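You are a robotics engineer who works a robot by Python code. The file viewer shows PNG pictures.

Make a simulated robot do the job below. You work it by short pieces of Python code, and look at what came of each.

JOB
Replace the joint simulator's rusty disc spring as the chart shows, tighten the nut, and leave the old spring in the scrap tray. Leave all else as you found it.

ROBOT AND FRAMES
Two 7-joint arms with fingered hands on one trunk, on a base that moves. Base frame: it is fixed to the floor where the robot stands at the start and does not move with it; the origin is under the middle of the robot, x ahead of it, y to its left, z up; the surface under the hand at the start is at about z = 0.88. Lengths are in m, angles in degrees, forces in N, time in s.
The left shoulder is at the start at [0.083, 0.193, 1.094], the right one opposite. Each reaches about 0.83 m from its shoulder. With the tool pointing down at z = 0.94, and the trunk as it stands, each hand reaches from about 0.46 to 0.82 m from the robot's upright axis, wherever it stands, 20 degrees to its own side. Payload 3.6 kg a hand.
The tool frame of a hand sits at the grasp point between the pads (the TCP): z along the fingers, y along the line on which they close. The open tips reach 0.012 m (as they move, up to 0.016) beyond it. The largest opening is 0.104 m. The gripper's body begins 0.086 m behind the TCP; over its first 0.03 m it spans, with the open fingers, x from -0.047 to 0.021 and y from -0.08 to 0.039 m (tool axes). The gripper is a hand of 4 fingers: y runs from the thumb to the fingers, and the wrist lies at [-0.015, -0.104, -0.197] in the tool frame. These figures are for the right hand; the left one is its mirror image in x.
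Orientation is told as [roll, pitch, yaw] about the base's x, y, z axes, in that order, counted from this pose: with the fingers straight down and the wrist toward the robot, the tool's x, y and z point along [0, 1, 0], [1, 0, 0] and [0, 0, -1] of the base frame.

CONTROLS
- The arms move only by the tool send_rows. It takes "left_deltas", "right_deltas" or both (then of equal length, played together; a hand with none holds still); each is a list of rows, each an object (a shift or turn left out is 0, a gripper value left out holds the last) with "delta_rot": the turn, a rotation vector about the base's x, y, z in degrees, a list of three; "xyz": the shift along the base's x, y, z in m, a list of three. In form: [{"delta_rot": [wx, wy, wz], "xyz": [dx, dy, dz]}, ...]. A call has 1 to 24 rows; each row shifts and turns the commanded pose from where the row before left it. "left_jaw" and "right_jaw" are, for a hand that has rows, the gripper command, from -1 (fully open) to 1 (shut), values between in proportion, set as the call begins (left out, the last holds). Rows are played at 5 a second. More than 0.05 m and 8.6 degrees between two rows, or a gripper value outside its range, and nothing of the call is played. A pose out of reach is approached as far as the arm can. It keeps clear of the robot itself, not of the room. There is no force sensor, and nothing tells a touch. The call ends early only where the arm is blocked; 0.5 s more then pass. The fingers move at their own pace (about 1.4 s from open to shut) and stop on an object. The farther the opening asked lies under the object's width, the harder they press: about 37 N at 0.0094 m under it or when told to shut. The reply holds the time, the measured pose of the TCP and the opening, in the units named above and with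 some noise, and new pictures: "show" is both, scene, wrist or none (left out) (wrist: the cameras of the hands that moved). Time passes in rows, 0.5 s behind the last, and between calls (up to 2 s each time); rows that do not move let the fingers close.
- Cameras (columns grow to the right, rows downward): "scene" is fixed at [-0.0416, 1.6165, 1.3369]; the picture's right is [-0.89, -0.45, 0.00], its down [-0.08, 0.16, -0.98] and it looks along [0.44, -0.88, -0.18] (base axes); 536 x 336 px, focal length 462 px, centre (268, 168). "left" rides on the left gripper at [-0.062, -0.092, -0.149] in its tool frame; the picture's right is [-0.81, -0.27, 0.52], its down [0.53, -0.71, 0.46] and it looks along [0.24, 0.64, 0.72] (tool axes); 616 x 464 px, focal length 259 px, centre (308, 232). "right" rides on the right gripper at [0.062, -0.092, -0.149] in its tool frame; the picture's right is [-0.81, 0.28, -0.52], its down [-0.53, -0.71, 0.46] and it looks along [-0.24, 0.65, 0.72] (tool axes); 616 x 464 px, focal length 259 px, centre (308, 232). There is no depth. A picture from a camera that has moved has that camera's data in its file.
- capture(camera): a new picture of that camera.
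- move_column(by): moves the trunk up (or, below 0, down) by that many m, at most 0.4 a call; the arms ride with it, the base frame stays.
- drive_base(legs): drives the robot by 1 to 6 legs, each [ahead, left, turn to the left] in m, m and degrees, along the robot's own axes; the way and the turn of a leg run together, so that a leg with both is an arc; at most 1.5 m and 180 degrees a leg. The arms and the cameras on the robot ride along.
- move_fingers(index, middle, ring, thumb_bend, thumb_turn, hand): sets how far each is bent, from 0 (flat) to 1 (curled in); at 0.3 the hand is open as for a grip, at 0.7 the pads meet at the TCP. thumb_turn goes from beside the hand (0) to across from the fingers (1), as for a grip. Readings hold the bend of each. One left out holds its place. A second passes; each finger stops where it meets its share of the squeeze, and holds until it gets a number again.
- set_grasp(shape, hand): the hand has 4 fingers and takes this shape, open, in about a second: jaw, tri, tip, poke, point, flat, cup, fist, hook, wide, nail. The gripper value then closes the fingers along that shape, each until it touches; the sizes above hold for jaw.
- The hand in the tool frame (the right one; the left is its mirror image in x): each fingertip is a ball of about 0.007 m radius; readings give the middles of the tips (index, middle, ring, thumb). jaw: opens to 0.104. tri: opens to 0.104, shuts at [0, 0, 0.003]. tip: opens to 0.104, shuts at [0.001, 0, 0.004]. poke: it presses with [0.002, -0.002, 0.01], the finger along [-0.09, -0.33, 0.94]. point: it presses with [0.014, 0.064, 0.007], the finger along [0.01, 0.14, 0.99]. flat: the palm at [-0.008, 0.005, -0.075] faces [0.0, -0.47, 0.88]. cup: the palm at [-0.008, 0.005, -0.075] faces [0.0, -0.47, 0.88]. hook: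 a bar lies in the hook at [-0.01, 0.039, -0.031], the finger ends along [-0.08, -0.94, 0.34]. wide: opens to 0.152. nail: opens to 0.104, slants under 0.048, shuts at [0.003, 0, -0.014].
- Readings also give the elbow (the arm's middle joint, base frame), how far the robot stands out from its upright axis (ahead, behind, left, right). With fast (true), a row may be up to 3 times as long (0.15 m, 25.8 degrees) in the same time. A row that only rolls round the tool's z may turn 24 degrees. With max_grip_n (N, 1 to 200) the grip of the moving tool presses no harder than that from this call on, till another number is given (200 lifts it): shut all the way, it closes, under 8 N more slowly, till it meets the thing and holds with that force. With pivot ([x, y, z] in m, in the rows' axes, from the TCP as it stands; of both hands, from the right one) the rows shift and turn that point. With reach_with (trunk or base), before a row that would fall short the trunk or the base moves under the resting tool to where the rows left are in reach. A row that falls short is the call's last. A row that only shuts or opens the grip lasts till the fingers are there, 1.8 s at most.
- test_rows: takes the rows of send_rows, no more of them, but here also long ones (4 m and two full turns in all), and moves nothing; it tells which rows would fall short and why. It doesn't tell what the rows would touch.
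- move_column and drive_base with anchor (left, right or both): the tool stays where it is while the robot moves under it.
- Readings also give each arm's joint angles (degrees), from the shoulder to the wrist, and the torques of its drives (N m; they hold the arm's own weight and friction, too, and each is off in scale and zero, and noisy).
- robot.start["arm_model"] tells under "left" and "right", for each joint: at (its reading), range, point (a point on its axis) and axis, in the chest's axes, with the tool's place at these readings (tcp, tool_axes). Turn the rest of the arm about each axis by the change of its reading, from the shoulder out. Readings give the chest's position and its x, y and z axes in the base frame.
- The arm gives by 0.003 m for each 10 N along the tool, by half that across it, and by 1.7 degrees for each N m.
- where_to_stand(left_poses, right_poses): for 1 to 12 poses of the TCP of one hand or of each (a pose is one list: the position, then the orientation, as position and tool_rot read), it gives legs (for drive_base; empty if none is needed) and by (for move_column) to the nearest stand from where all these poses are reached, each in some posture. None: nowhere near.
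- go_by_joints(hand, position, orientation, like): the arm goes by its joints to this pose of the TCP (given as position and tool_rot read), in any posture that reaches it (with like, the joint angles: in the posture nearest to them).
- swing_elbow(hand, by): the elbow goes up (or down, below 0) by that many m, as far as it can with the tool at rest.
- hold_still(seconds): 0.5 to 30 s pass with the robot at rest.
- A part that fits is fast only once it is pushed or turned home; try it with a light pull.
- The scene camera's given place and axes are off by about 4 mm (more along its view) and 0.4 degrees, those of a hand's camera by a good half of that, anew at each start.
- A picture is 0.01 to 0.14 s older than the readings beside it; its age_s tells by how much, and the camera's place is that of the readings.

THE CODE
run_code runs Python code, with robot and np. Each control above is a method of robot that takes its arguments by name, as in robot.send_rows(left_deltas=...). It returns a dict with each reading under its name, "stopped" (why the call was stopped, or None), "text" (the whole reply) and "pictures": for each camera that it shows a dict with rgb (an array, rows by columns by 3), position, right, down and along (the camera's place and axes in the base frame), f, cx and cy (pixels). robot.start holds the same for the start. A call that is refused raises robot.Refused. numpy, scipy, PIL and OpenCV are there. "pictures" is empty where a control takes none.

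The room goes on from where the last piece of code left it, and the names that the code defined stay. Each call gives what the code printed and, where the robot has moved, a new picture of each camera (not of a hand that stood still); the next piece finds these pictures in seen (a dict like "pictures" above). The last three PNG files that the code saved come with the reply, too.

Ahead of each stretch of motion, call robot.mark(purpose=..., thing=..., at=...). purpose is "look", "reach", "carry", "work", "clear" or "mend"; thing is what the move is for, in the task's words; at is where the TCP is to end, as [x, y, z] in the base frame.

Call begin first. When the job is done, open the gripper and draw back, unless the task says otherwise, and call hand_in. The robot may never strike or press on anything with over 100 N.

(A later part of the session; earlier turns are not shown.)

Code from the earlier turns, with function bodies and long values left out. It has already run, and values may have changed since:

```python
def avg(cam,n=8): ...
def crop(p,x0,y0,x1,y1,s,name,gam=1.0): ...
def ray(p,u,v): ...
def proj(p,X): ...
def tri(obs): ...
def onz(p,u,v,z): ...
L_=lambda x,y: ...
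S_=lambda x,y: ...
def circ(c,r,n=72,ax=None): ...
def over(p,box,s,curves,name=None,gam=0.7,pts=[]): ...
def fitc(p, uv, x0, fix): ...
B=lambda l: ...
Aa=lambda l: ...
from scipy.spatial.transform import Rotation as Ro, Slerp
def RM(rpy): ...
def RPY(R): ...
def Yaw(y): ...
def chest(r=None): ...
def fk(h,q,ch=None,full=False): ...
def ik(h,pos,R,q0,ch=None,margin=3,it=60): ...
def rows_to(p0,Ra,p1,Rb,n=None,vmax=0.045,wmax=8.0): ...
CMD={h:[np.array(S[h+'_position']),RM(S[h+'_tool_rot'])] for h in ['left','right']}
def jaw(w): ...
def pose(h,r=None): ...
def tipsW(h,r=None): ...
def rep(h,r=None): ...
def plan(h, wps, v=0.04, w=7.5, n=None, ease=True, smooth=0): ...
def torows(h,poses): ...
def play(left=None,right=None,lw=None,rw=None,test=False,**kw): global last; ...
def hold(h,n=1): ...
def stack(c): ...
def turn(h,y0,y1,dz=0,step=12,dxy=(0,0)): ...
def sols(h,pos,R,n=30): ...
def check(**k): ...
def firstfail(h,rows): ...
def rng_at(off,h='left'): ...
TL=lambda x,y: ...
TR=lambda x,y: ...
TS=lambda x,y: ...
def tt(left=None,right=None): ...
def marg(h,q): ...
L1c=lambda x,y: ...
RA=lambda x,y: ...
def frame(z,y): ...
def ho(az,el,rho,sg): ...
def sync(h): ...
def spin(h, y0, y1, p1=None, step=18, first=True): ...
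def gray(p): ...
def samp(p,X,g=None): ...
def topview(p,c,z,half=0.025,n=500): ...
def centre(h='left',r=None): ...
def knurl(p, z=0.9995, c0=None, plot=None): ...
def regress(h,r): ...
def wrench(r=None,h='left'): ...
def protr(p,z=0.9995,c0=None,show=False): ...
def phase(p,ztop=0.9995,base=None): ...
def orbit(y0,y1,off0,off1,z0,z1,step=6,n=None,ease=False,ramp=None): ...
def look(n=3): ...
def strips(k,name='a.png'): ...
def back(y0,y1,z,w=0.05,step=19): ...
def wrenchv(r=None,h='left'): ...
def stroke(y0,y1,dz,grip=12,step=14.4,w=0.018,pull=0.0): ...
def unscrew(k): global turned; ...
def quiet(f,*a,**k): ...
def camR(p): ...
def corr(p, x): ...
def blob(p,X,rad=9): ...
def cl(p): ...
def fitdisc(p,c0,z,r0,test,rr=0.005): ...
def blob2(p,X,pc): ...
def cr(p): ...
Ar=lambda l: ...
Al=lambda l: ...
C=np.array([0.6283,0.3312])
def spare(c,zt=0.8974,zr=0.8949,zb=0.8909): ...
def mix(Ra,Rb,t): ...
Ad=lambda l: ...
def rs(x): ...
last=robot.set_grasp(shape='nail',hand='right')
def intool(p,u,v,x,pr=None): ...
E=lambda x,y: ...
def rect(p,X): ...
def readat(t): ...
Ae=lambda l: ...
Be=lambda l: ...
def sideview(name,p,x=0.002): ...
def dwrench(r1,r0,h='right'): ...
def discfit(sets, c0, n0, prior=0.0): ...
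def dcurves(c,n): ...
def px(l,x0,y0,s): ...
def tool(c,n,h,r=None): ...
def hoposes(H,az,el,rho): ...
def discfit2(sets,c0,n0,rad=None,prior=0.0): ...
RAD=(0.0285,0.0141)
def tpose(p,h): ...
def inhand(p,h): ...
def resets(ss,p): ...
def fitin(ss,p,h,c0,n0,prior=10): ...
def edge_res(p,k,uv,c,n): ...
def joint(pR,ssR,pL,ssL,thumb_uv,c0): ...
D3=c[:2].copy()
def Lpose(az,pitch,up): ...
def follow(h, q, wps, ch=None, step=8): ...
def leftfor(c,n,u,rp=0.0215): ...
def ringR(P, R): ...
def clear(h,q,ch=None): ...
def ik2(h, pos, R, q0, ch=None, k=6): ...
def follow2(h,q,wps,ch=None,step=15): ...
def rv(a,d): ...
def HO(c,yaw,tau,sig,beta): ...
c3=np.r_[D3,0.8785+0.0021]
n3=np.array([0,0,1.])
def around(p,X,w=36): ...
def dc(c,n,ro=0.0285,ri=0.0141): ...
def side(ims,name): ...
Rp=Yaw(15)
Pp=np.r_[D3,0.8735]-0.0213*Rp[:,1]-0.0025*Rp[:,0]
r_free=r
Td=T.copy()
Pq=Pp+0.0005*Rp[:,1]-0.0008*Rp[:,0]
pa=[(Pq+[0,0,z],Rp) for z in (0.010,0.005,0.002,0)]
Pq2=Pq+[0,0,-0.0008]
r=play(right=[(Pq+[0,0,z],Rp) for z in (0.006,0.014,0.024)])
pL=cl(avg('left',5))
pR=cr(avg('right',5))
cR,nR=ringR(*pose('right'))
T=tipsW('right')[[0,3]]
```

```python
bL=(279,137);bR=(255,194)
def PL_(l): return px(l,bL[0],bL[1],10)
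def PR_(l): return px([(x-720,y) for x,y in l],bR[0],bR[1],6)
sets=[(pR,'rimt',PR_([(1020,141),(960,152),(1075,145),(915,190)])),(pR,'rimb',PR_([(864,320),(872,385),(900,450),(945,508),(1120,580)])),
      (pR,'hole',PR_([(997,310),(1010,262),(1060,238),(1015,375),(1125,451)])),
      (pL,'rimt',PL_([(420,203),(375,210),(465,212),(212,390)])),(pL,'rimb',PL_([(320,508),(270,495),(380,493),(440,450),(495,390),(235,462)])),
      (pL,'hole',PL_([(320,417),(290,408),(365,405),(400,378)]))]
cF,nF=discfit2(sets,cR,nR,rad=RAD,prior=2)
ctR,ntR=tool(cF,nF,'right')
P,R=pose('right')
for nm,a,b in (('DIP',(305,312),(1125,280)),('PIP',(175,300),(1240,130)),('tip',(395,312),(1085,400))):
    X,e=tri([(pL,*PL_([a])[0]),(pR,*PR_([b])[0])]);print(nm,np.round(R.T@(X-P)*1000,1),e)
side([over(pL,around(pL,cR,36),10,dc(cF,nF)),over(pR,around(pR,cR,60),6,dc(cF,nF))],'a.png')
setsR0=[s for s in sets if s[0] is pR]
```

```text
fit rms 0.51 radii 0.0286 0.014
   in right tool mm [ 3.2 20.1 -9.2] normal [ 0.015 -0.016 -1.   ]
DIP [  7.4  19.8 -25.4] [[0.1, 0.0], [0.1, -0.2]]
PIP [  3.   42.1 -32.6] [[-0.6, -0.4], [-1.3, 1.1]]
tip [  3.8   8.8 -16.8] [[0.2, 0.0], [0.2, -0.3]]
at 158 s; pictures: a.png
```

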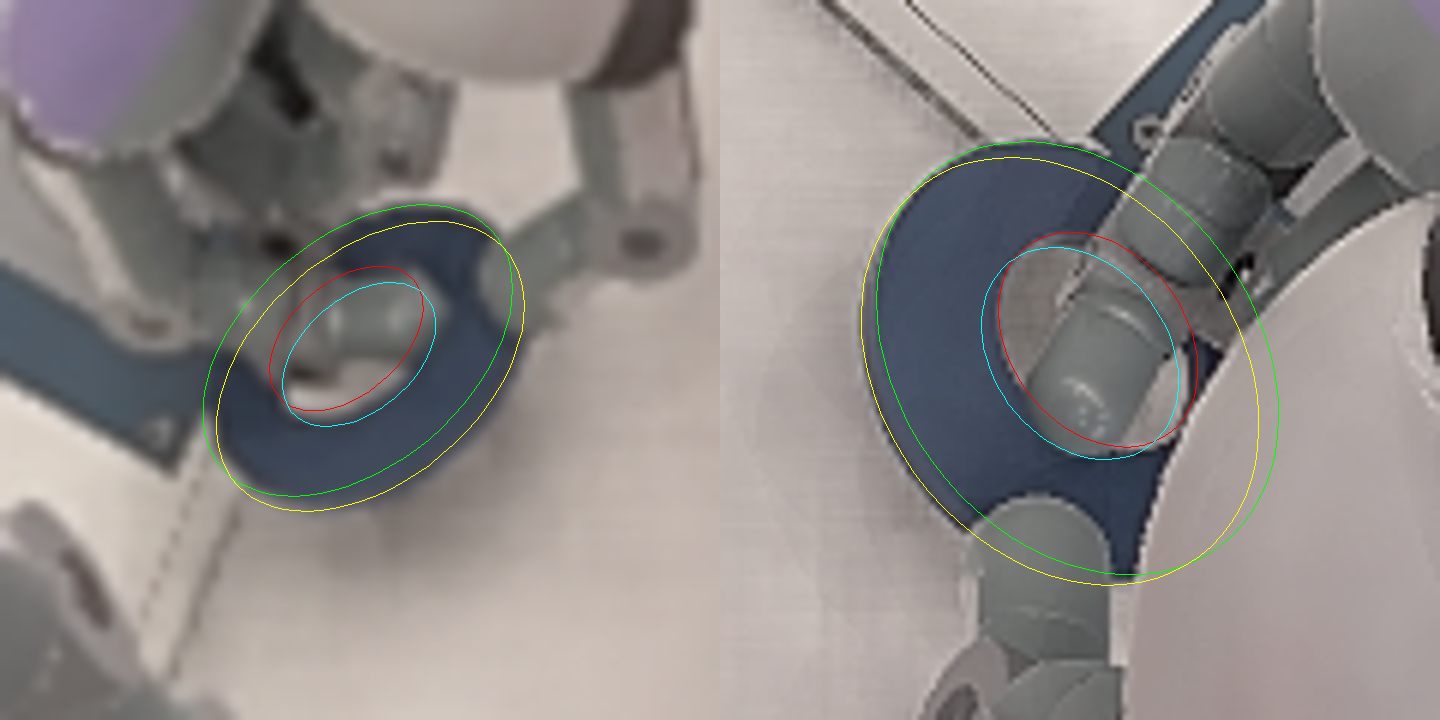

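```python
ctR=np.array([0.0032,0.0201,-0.0088])
def HO(c,yaw,tau,sig,beta):
    RR=Yaw(yaw)@rv([0,1,0],tau)@rv([1,0,0],sig);n=-RR[:,2]
    u=RR[:,0]*np.cos(np.radians(beta))+RR[:,1]*np.sin(np.radians(beta))
    return (np.array(c)-RR@ctR,RR),leftfor(np.array(c),n,u,0.021)
qRn=np.array(last['right_joint angles']);qLn=np.array(last['left_joint angles'])
for c,a in [((0.68,0.01,1.02),(10,66,32,0)),((0.68,0.02,1.03),(15,68,35,0)),((0.67,0.03,1.03),(8,72,42,0)),((0.69,0.04,1.03),(20,66,22,0)),((0.68,0.04,1.03),(25,70,22,0)),((0.68,0.03,1.03),(5,64,45,0))]:
    (PR,RR),(PL,RL)=HO(c,*a)
    ql,el=follow2('left',qLn,[(PL-0.05*RL[:,2],RL),(PL,RL)]);qr,er=follow2('right',qRn,[(PR,RR)])
    print(c,a,'tilt',round(np.degrees(np.arccos(-RR[2,2]))),'g',np.round(-RR[2],2),np.round(qr[-1]),er,np.round(ql[-1]),el,np.round(clear('right',qr[-1]),3),'zL',np.round(RL[:,2],2),'yL',np.round(RL[:,1],2))
    print('   ',tt(right=[(PR,RR)]),tt(left=[(PL-0.05*RL[:,2],RL),(PL,RL)]))
    for az in (-50,-35):
        RF=Lpose(az,11,-1);PF=np.r_[C,1.03]-0.025*RF[:,2]
        w=[(PL*0.5+PF*0.5+[0,0,0.04],mix(RL,RF,0.5)),(PF,RF),(PF-[0,0,0.067],RF)]
        q2,e2=follow2('left',ql[-1],w)
        print('     az',az,'ang',round(np.degrees(Ro.from_matrix(RF@RL.T).magnitude())),np.round(q2[-1]),e2,'j6max',round(max(q[5] for q in q2)),'marg',round(min(marg('left',q) for q in q2)),tt(left=[(PL,RL)]+w))
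```

```text
(0.68, 0.01, 1.02) (10, 66, 32, 0) tilt 70 g [-0.91  0.22  0.34] [103.  23. -58.  82. 114. -62.  40.] 0 [-34. 110.  74. 115. 124. -25. -13.] 0 [0.061 0.31  0.114] zL [ 0.19 -0.52 -0.83] yL [ 0.63 -0.58  0.51]
    ['every row is in reach'] ['every row is in reach']
     az -50 ang 170 [-21.  79.  64.  91. 120. -78. 120.] 0 j6max -26 marg 28 ['every row is in reach']
     az -35 ang 178 [-23.  72.  69. 105. 108. -70. 142.] 0 j6max -24 marg 24 ['every row is in reach']
(0.68, 0.02, 1.03) (15, 68, 35, 0) tilt 72 g [-0.93  0.21  0.31] [105.  17. -56.  71. 120. -71.  31.] 0 [-28. 109.  71. 119. 103. -26.  13.] 0 [0.069 0.295 0.109] zL [ 0.24 -0.47 -0.85] yL [ 0.72 -0.51  0.48]
    ['every row is in reach'] ['every row is in reach']
     az -50 ang 165 [-21.  79.  64.  91. 120. -78. 120.] 0 j6max -29 marg 25 ['every row is in reach']
     az -35 ang 174 [-22.  72.  68. 105. 108. -70. 142.] 0 j6max -27 marg 22 ['every row is in reach']
(0.67, 0.03, 1.03) (8, 72, 42, 0) tilt 77 g [-0.95  0.21  0.23] [102.  16. -55.  73. 121. -68.  32.] 0 [-27. 109.  73. 118. 106. -33.  11.] 0 [0.054 0.282 0.113] zL [ 0.19 -0.42 -0.89] yL [ 0.74 -0.54  0.41]
    ['every row is in reach'] ['every row is in reach']
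     az -50 ang 165 [-21.  79.  64.  91. 120. -78. 120.] 0 j6max -36 marg 26 ['every row is in reach']
     az -35 ang 175 [-22.  72.  69. 105. 108. -70. 142.] 0 j6max -34 marg 25 ['every row is in reach']
(0.69, 0.04, 1.03) (20, 66, 22, 0) tilt 68 g [-0.91  0.15  0.38] [105.  17. -58.  78. 112. -61.  36.] 0 [-34. 107.  75. 113. 128. -27. -21.] 0 [0.067 0.285 0.108] zL [ 0.26 -0.5  -0.82] yL [ 0.6  -0.58  0.54]
    ['every row is in reach'] ['every row is in reach']
     az -50 ang 173 [-21.  79.  64.  91. 120. -78. 120.] 0 j6max -28 marg 28 ['every row is in reach']
     az -35 ang 179 [  54.   61.   31.  112.   91. -112. -169.] 0.04514530195899725 j6max -36 marg 3 ['left hand would fall short: row 3, 4 (row 3: joint 7 at its end (1 is at the shoulder); short by 0.047 m and 26.0 degrees; another posture of the arm ']
(0.68, 0.04, 1.03) (25, 70, 22, 0) tilt 72 g [-0.94  0.13  0.32] [103.  16. -56.  74. 118. -64.  29.] 0 [-28. 107.  72. 118. 108. -28.   2.] 0 [0.058 0.278 0.111] zL [ 0.28 -0.42 -0.86] yL [ 0.67 -0.56  0.49]
    ['every row is in reach'] ['every row is in reach']
     az -50 ang 171 [-21.  79.  64.  91. 120. -77. 120.] 0 j6max -31 marg 26 ['every row is in reach']
     az -35 ang 179 [-22.  72.  69. 105. 108. -70. 142.] 0 j6max -29 marg 24 ['every row is in reach']
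(0.68, 0.03, 1.03) (5, 64, 45, 0) tilt 72 g [-0.9   0.31  0.31] [108.  15. -58.  69. 118. -72.  37.] 0 [-31. 108.  73. 115. 118. -27.   1.] 0 [0.081 0.286 0.11 ] zL [ 0.18 -0.54 -0.82] yL [ 0.74 -0.48  0.48]
    ['every row is in reach'] ['every row is in reach']
     az -50 ang 161 [-21.  79.  64.  91. 120. -78. 120.] 0 j6max -29 marg 28 ['every row is in reach']
     az -35 ang 170 [-22.  72.  69. 105. 108. -70. 142.] 0 j6max -27 marg 25 ['every row is in reach']
at 158 s; pictures: scene
```

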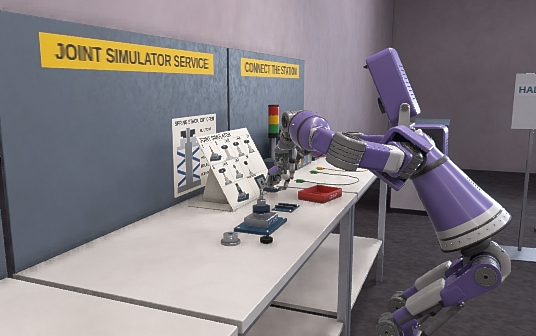

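```python
cH=np.array([0.68,0.03,1.02])
(PRh,RRh),(PLh,RLh)=HO(cH,5,64,45,0)
paR=plan('right',[((0.742,-0.045,0.955),mix(Rp,RRh,0.15)),((0.70,-0.005,1.008),mix(Rp,RRh,0.6)),(PRh,RRh)],v=0.02,w=5.5,smooth=2)
Ls=PLh-0.04*RLh[:,2]
paL=plan('left',[((0.65,0.105,1.07),mix(CMD['left'][1],RLh,0.6)),(Ls,RLh)],n=len(paR),smooth=2)
q=qRn.copy();ql=qLn.copy()
for (a,Ra),(b,Rb) in zip(paR,paL):
    q,e=ik2('right',a,Ra,q,k=2);ql,e2=ik2('left',b,Rb,ql,k=2)
    print(np.round(clear('right',q),3),np.round(clear('left',ql),3),'ring-left',round(np.linalg.norm(a+Ra@ctR-b),3))
check(left=paL,right=paR)
robot.mark(purpose='carry',thing='new disc spring',at=PRh.tolist())
r=play(left=paL,right=paR,lw=0.024)
pL=cl(avg('left',5));pR=cr(avg('right',5))
P,R=pose('right');cR,nR=P+R@ctR,-R[:,2]
TL=tipsW('left')[[0,1,3]]
bL=around(pL,cR,60);bR=around(pR,cR,72)
side([over(pL,bL,6,dc(cR,nR),pts=list(TL)),over(pR,bR,5,dc(cR,nR),pts=list(TL))],'a.png')
side([over(pL,bL,6,[]),over(pR,bR,5,[])],'b.png');print(bL,bR)
```

```text
[0.04  0.299 0.029] [0.155 0.133 0.189] ring-left 0.255
[0.054 0.304 0.037] [0.157 0.135 0.191] ring-left 0.244
[0.071 0.312 0.045] [0.161 0.137 0.192] ring-left 0.231
[0.086 0.319 0.054] [0.165 0.14  0.193] ring-left 0.217
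[0.098 0.33  0.06 ] [0.168 0.143 0.194] ring-left 0.204
[0.108 0.341 0.065] [0.172 0.146 0.196] ring-left 0.192
[0.115 0.342 0.069] [0.175 0.15  0.197] ring-left 0.18
[0.118 0.338 0.074] [0.179 0.153 0.198] ring-left 0.167
[0.121 0.335 0.079] [0.182 0.155 0.199] ring-left 0.155
[0.123 0.331 0.083] [0.185 0.156 0.199] ring-left 0.142
[0.124 0.324 0.088] [0.185 0.158 0.198] ring-left 0.128
[0.116 0.318 0.091] [0.185 0.159 0.197] ring-left 0.114
[0.106 0.311 0.095] [0.184 0.16  0.195] ring-left 0.1
[0.096 0.304 0.098] [0.183 0.155 0.193] ring-left 0.088
[0.085 0.297 0.102] [0.182 0.15  0.191] ring-left 0.077
[0.076 0.291 0.105] [0.181 0.146 0.189] ring-left 0.07
[0.071 0.286 0.106] [0.181 0.144 0.188] ring-left 0.064
left t 162.0 pos [0.6723 0.0605 1.0741] rot [-20.4, -28.7, -33.6] err mm [ 0.2 -1.5 -1.1] deg [ 0.  -0.4 -0.6] w 0.0234 stop None
   tips [[-9.0, 18.7, 4.0], [9.0, 19.0, 3.6], [24.5, -7.2, -55.2], [0.1, -19.8, 2.9]] bend [0.61, 0.6, 0.95, 0.61, 1.0]
   q [-30.2, 104.7, 76.3, 114.1, 122.5, -32.3, -3.6] tau [10.43, 4.42, 7.2, -1.08, 0.15, 0.99, 0.07]
right t 162.0 pos [0.6598 0.0195 1.0221] rot [71.1, 18.0, 46.8] err mm [-0.6 -0.2  1.5] deg [ 0.1  0.  -0.2] w 0.0085 stop None
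   tips [[3.9, 10.0, -14.5], [-8.6, -3.4, -58.0], [-25.0, -4.5, -65.4], [2.9, -12.8, -15.6]] bend [0.74, 1.0, 1.0, 0.5, 1.0]
   q [104.8, 13.7, -54.6, 69.5, 114.6, -73.7, 37.1] tau [18.66, -0.77, 7.12, 3.53, 0.83, 0.48, 0.0]
(287, 246, 407, 366) (243, 179, 387, 323)
at 162 s; pictures: scene, right, left, a.png, b.png
```

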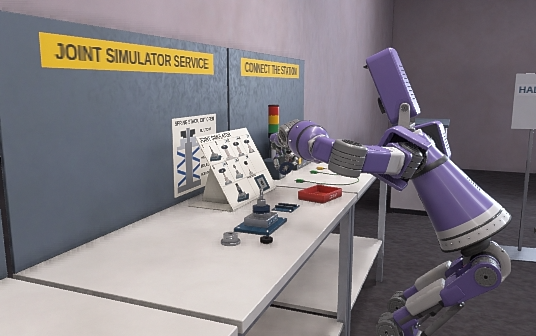

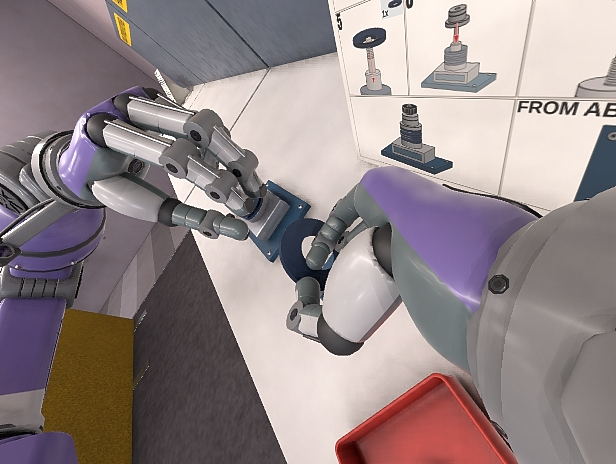

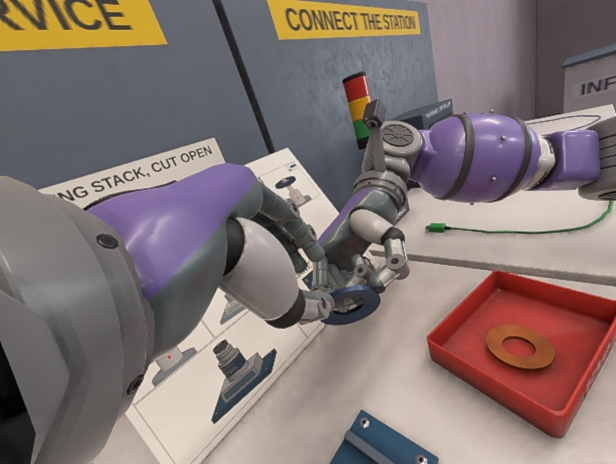

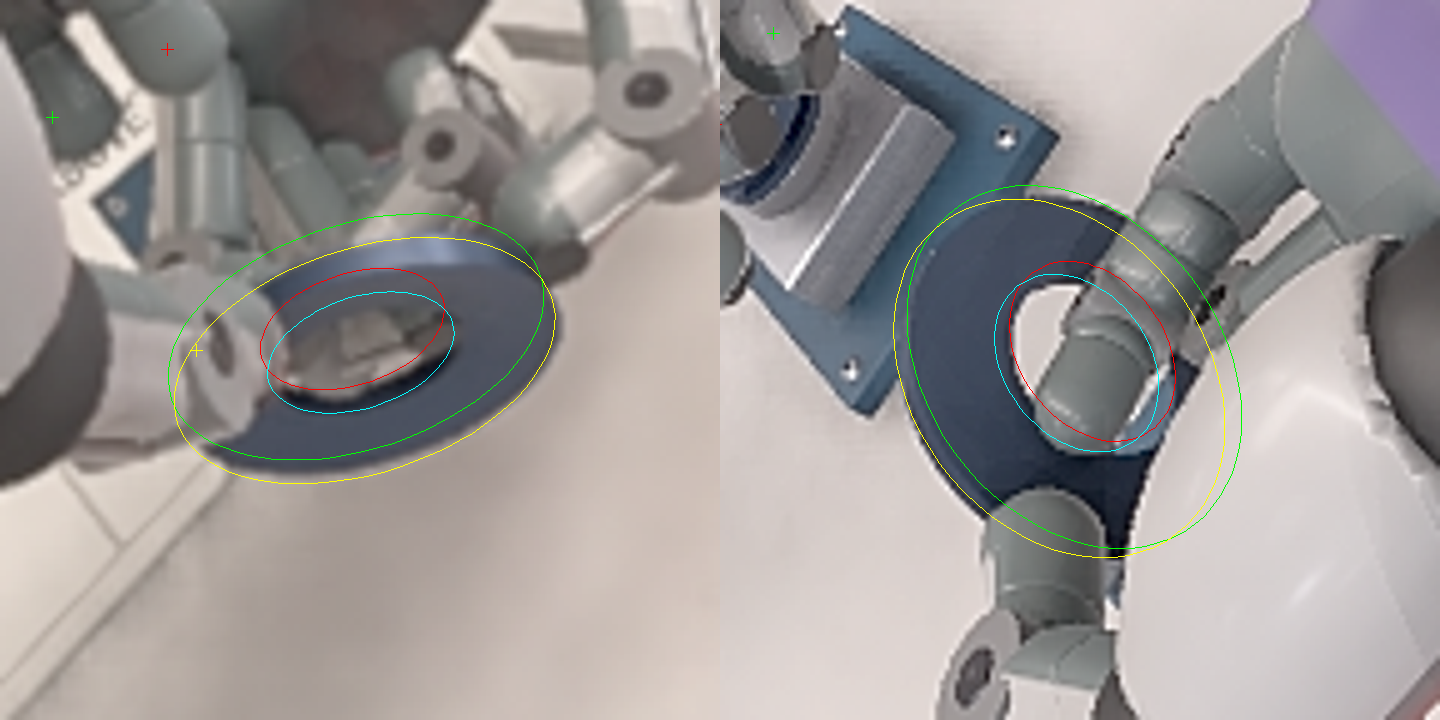

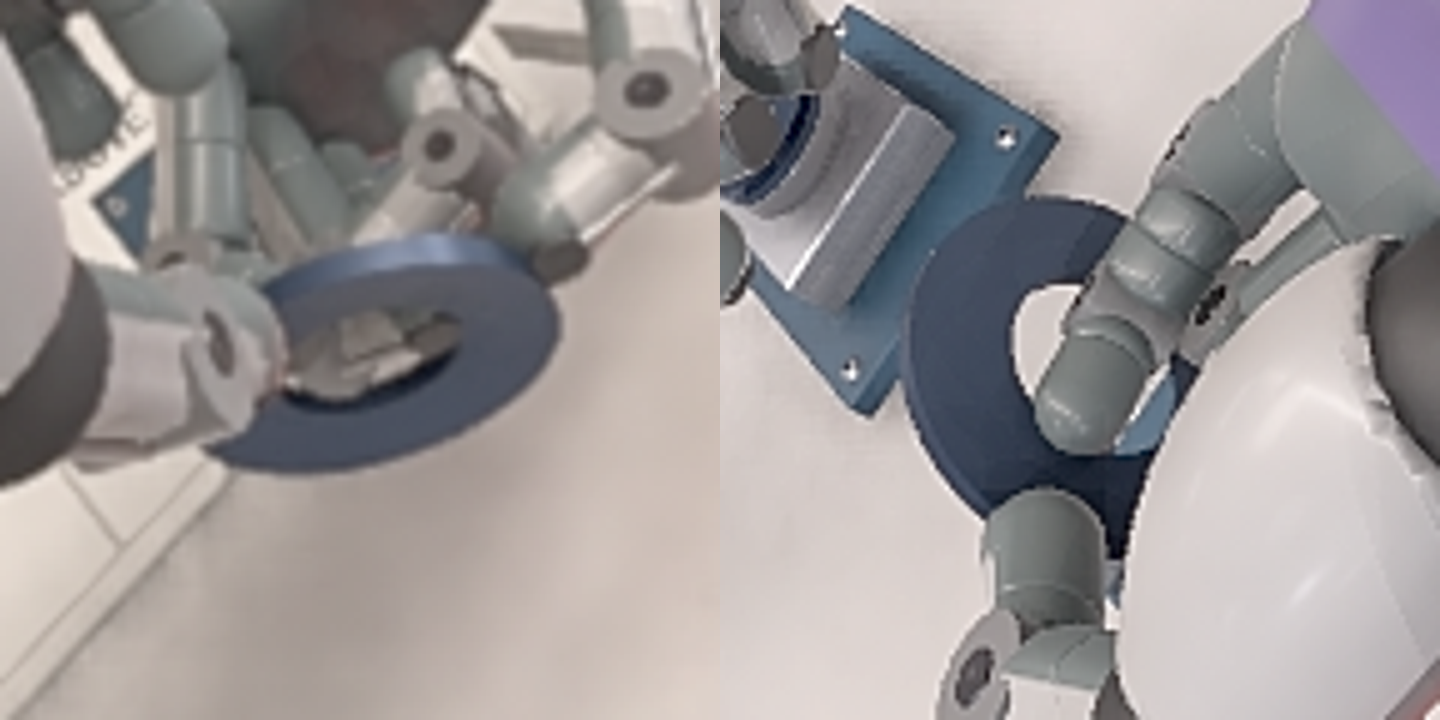

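```python
def PL_(l,s=6): return px(l,bL[0],bL[1],s)
def PR_(l,s=5): return px([(x-720,y) for x,y in l],bR[0],bR[1],s)
sets=[(pL,'rimt',PL_([(300,260),(350,243),(420,233),(490,238)])),
      (pL,'rimb',PL_([(320,285),(380,268),(440,263),(500,270),(560,320),(530,378),(460,430),(380,463),(300,473),(230,463)])),
      (pL,'holeb',PL_([(330,325),(380,310),(440,311),(462,340),(420,385),(350,410),(300,408)])),
      (pR,'rimt',PR_([(1060,196),(1000,203),(950,232),(1100,203)])),(pR,'rimb',PR_([(903,350),(915,420),(945,475),(975,508),(1115,555)])),
      (pR,'hole',PR_([(1010,335),(1020,300),(1055,283),(1125,455),(1022,385)]))]
cF,nF=discfit2(sets,cR,nR,rad=RAD,prior=1)
a,b=tool(cF,nF,'right');a,b=tool(cF,nF,'left')
print('left only');c1,n1=discfit2([s for s in sets if s[0] is pL],cF,nF,rad=RAD,prior=1);tool(c1,n1,'left')
print('right only');c2,n2=discfit2([s for s in sets if s[0] is pR],cF,nF,rad=RAD,prior=1);tool(c2,n2,'right');tool(c2,n2,'left')
side([over(pL,bL,6,dc(cF,nF),pts=list(TL)),over(pR,bR,5,dc(cF,nF),pts=list(TL))],'a.png')
```

```text
fit rms 0.6 radii 0.0286 0.014
   in right tool mm [ 1.2 20.  -8.8] normal [ 0.087 -0.045 -0.995]
   in left tool mm [-0.5 -5.5 63.1] normal [-0.035  0.994  0.108]
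left only
   fit rms 0.34 radii 0.0286 0.014
   in left tool mm [-0.3 -5.4 62.9] normal [-0.04   0.993  0.112]
right only
   fit rms 0.51 radii 0.0286 0.014
   in right tool mm [-0.5 25.1 -1.2] normal [-0.    -0.111 -0.994]
   in left tool mm [  4.6 -13.3  63.3] normal [-0.102  0.976  0.194]
at 162 s; pictures: a.png
```

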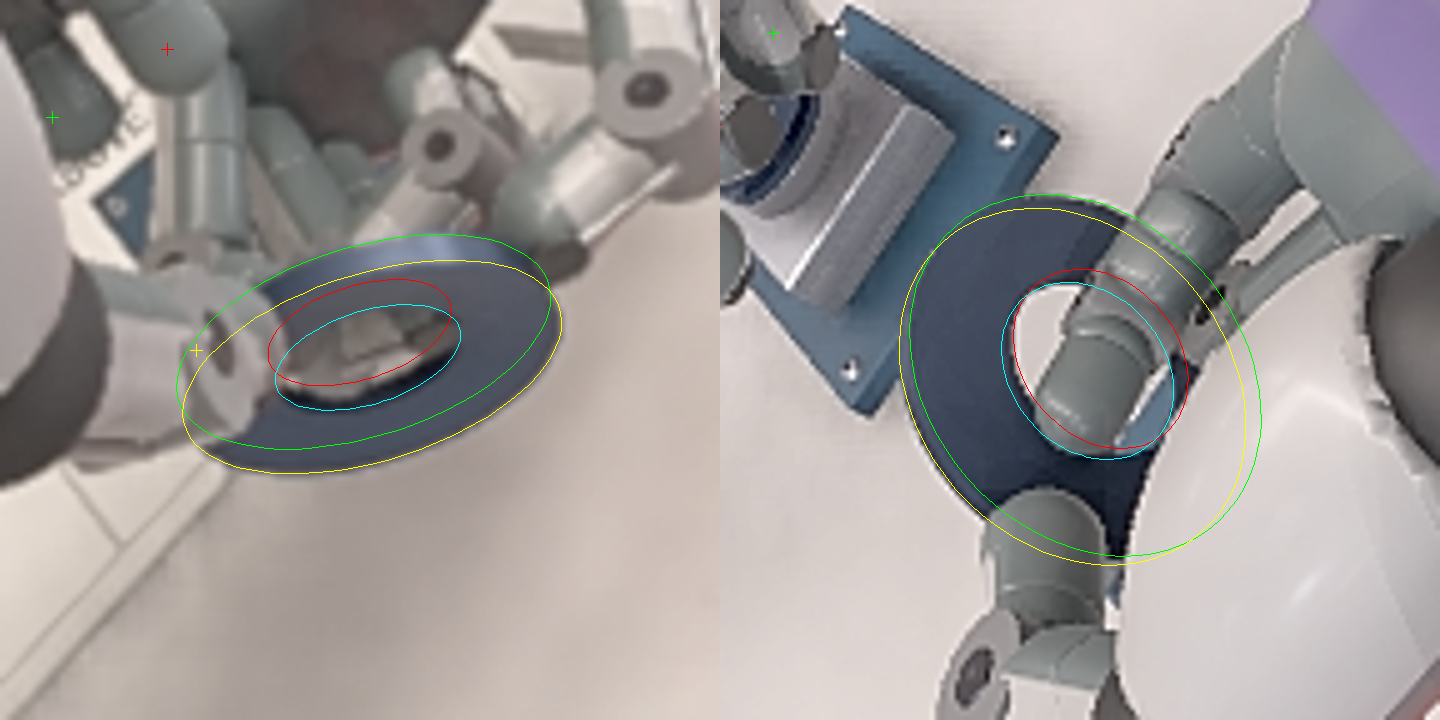

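```python
P,R=pose('right');u=R[:,0]-nF*(nF@R[:,0]);u/=np.linalg.norm(u)
PT,RT=leftfor(cF,nF,u,0.0212);PT=PT+0.0005*RT[:,1]
Pm,Rm=pose('left');print('move in tool',np.round(Rm.T@(PT-Pm)*1000,1),np.round(Ro.from_matrix(Rm.T@RT).as_rotvec(degrees=True),1))
Pc=CMD['left'][0]+(PT-Pm)*1.0;Pc=0.5*(Pc+PT)
robot.mark(purpose='reach',thing='new disc spring',at=Pc.tolist())
pa=plan('left',[(Pc-0.02*RT[:,2],RT),(Pc,RT)],v=0.010,w=3,smooth=1);check(left=pa)
r=play(left=pa)
pL=cl(avg('left',5));pR=cr(avg('right',5))
TL=tipsW('left')[[0,1,3]]
bL=around(pL,cF,72);bR=around(pR,cF,72)
side([over(pL,bL,5,dc(cF,nF),pts=list(TL)),over(pR,bR,5,dc(cF,nF),pts=list(TL))],'a.png')
side([over(pL,bL,5,[]),over(pR,bR,5,[])],'b.png');print(bL,bR)
for t in TL:
    d=t-cF;h_=d@nF;print('tip r',round(np.linalg.norm(d-h_*nF)*1000,1),'h',round(h_*1000,1))
print(last['right_fingertips'],last['right_width'])
```

```text
move in tool [-0.4 -1.8 38.4] [-4.8 -0.5  2. ]
left t 163.7 pos [0.6763 0.0397 1.0408] rot [-20.4, -34.1, -34.7] err mm [-1.3 -1.4 -1.5] deg [ 0.2 -0.4 -0.7] w 0.0234 stop None
   tips [[-9.0, 18.7, 4.0], [9.0, 19.0, 3.6], [24.5, -7.2, -55.2], [0.1, -19.8, 2.9]] bend [0.61, 0.6, 0.95, 0.61, 1.0]
   q [-37.0, 104.8, 74.8, 117.1, 125.0, -20.4, -12.5] tau [10.42, 2.94, 6.77, -0.39, 0.08, 0.93, 0.06]
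(256, 223, 400, 367) (244, 181, 388, 325)
tip r 25.7 h 19.0
tip r 25.2 h 19.4
tip r 17.3 h -18.9
[[0.0039, 0.01, -0.0145], [-0.0086, -0.0034, -0.058], [-0.025, -0.0045, -0.0654], [0.0029, -0.0128, -0.0156]] 0.0085
at 164 s; pictures: scene, left, a.png, b.png
```

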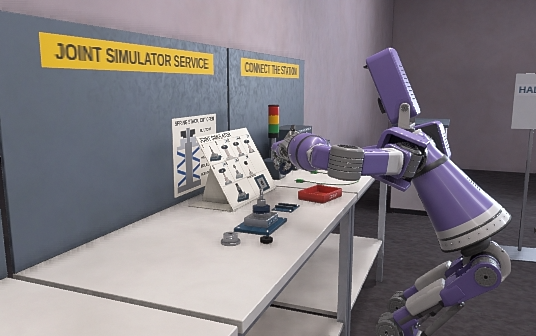

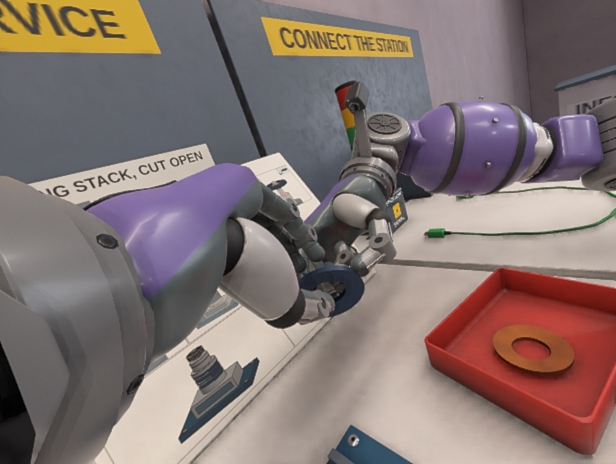

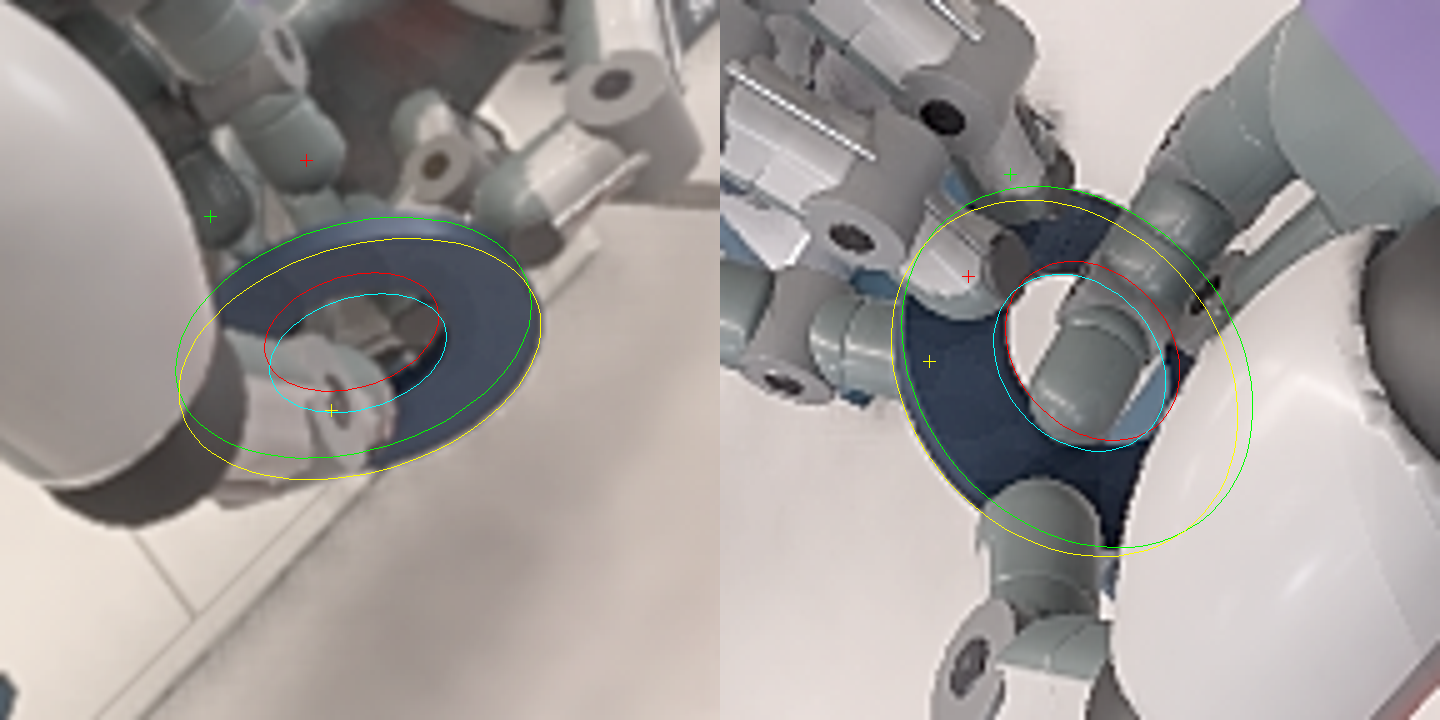

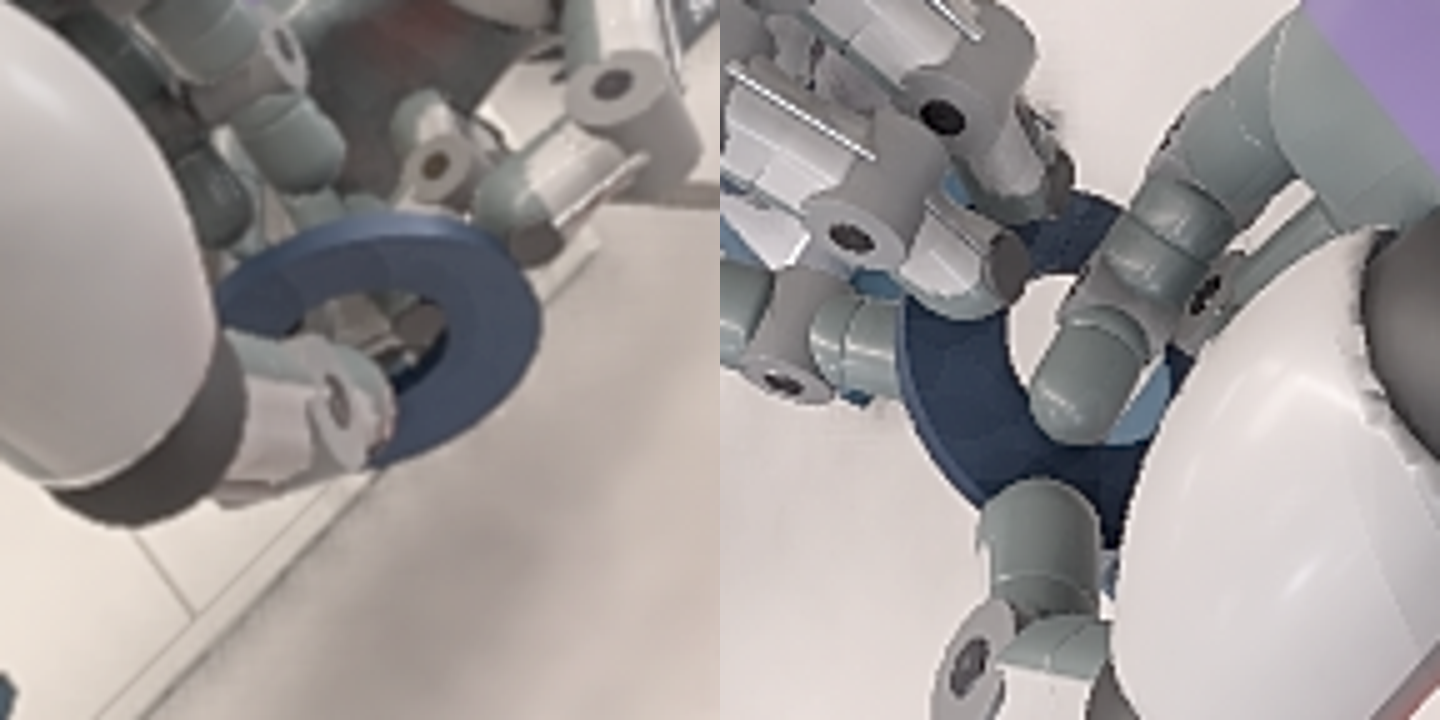

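```python
Pc2=CMD['left'][0]+0.0014*RT[:,1]
robot.mark(purpose='reach',thing='new disc spring',at=Pc2.tolist())
r=play(left=[(Pc2,RT)]*3,lw=0,max_grip_n=18)
pL=cl(avg('left',5));pR=cr(avg('right',5))
TL=tipsW('left')[[0,1,3]]
side([over(pL,bL,5,dc(cF,nF),pts=list(TL)),over(pR,bR,5,dc(cF,nF),pts=list(TL))],'a.png')
side([over(pL,bL,5,[]),over(pR,bR,5,[])],'b.png');print(bL,bR)
for t in TL:
    d=t-cF;h_=d@nF;print('tip r',round(np.linalg.norm(d-h_*nF)*1000,1),'h',round(h_*1000,1))
print(last['right_fingertips'],last['right_width'])
```

```text
left t 164.8 pos [0.6794 0.04   1.043 ] rot [-20.4, -34.1, -34.7] err mm [ 0.8 -0.5 -0.1] deg [ 0.2 -0.4 -0.7] w 0.0 stop None
   tips [[-9.1, 5.6, 4.9], [7.7, 5.1, 3.3], [24.5, -7.2, -55.2], [0.5, -8.9, 3.4]] bend [0.69, 0.7, 0.95, 0.7, 1.0]
   q [-37.0, 105.0, 74.9, 116.9, 125.1, -20.4, -12.5] tau [10.13, 3.62, 7.11, -0.72, 0.04, 1.11, 0.11]
(256, 223, 400, 367) (244, 181, 388, 325)
tip r 23.5 h 9.2
tip r 24.8 h 8.7
tip r 20.7 h -5.2
[[0.0039, 0.01, -0.0145], [-0.0086, -0.0034, -0.058], [-0.025, -0.0045, -0.0654], [0.0029, -0.0128, -0.0156]] 0.0085
at 165 s; pictures: scene, left, a.png, b.png
```

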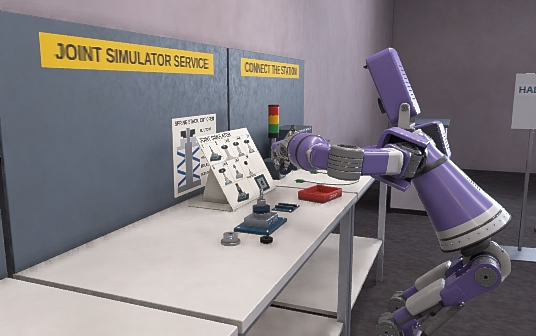

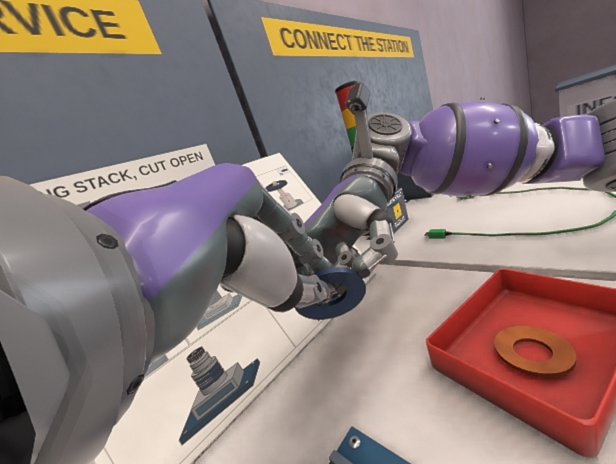

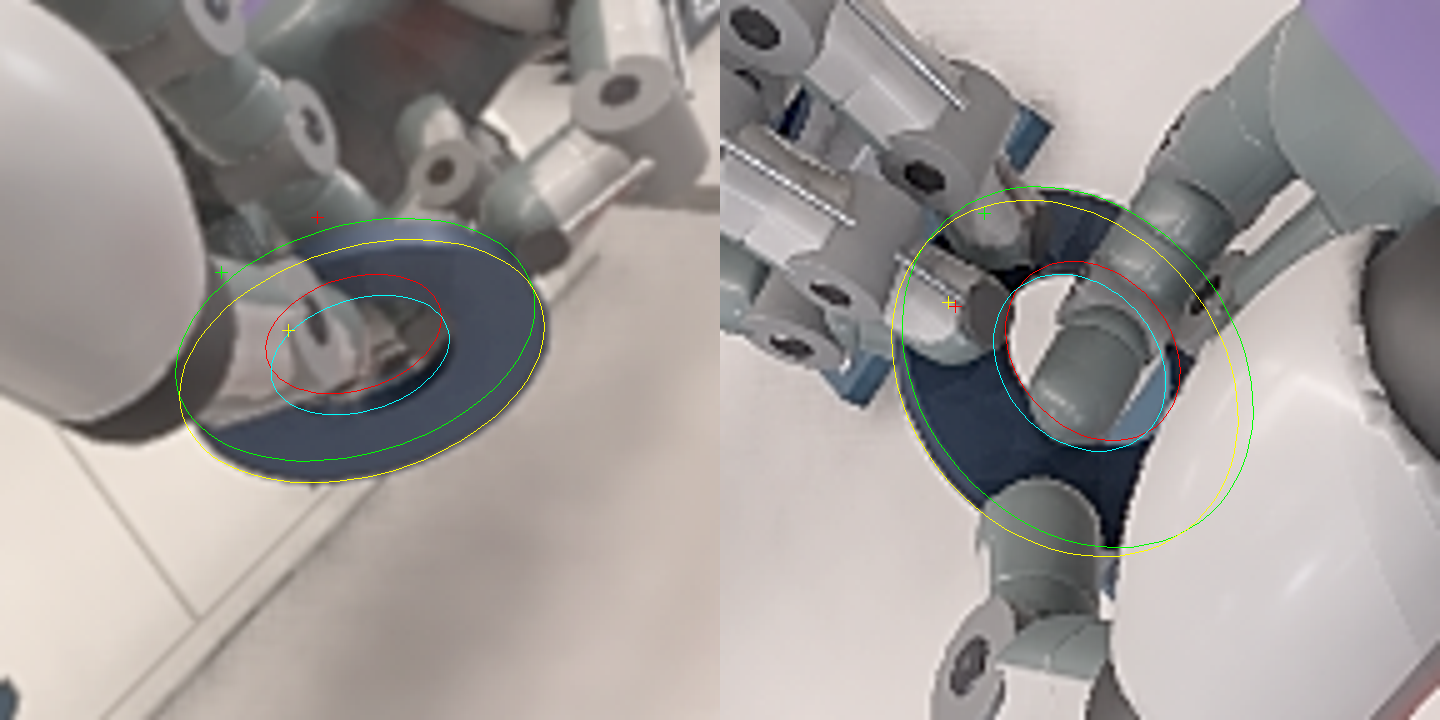

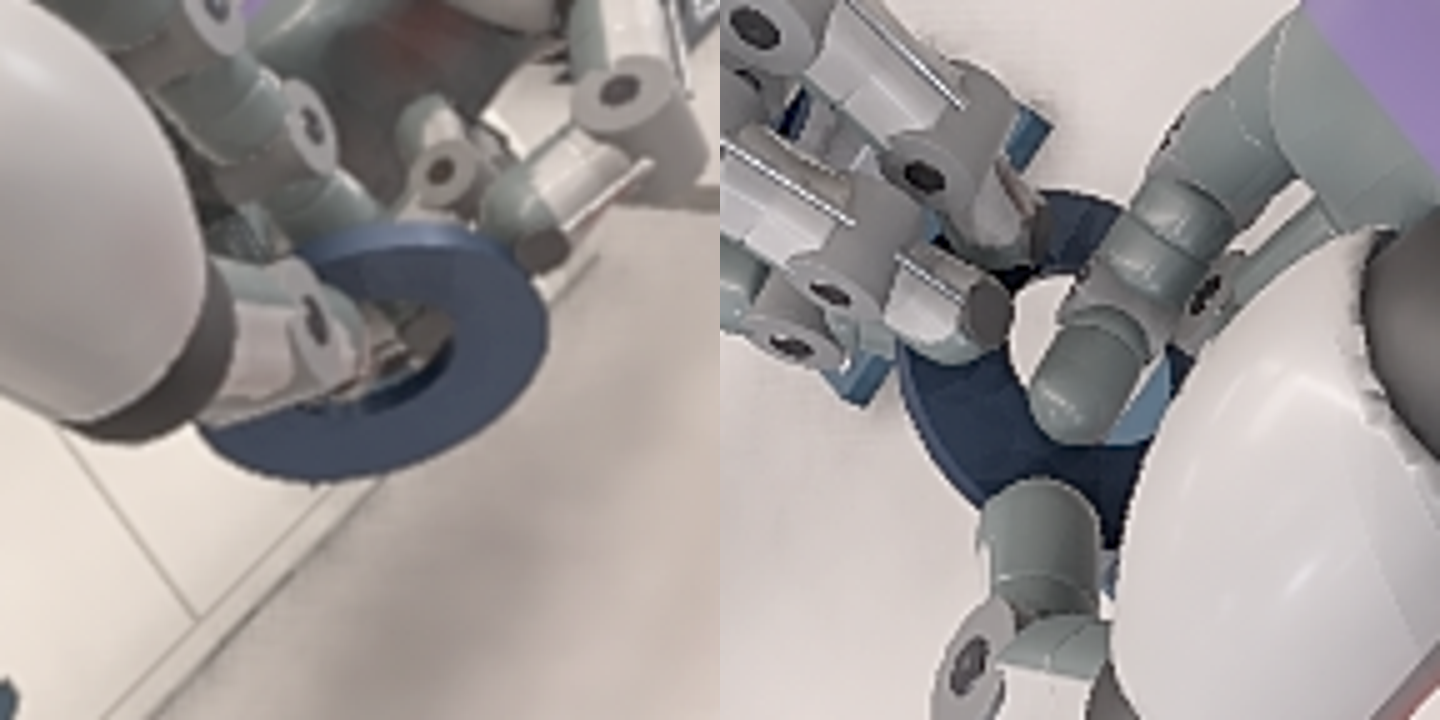

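```python
robot.mark(purpose='clear',thing='new disc spring',at=CMD['right'][0].tolist())
pL0=pL
r=play(right=hold('right',2),rw=0.02)
rep('left')
pL=cl(avg('left',5));pR=cr(avg('right',5))
side([over(pL,bL,5,dc(cF,nF)),over(pR,bR,5,dc(cF,nF))],'a.png')
side([over(pL,bL,5,[]),over(pR,bR,5,[])],'b.png')
```

```text
right t 166.9 pos [0.661  0.0196 1.0197] rot [71.1, 18.1, 46.8] err mm [ 0.6 -0.1 -0.9] deg [ 0.1  0.1 -0.2] w 0.02 stop None
   tips [[3.1, 16.5, -14.4], [-8.6, -3.4, -58.0], [-25.0, -4.5, -65.4], [2.8, -17.8, -15.2]] bend [0.72, 1.0, 1.0, 0.5, 1.0]
   q [104.8, 13.7, -54.6, 69.5, 114.5, -73.7, 37.1] tau [17.59, -2.01, 6.55, 4.06, 0.9, 0.42, -0.04]
left t 166.9 pos [0.6794 0.0404 1.0426] rot [-20.4, -34.1, -34.6] err mm [ 0.8 -0.1 -0.5] deg [ 0.2 -0.4 -0.6] w 0.0001 stop None
   tips [[-9.3, 7.1, 4.4], [7.7, 5.1, 3.3], [25.1, -5.5, -65.2], [-1.2, -7.5, 2.3]] bend [0.7, 0.7, 1.0, 0.7, 1.0]
   q [-37.0, 104.9, 74.8, 116.9, 125.0, -20.5, -12.5] tau [10.35, 3.49, 8.1, -0.57, 0.35, 1.09, 0.11]
at 167 s; pictures: scene, right, a.png, b.png
```

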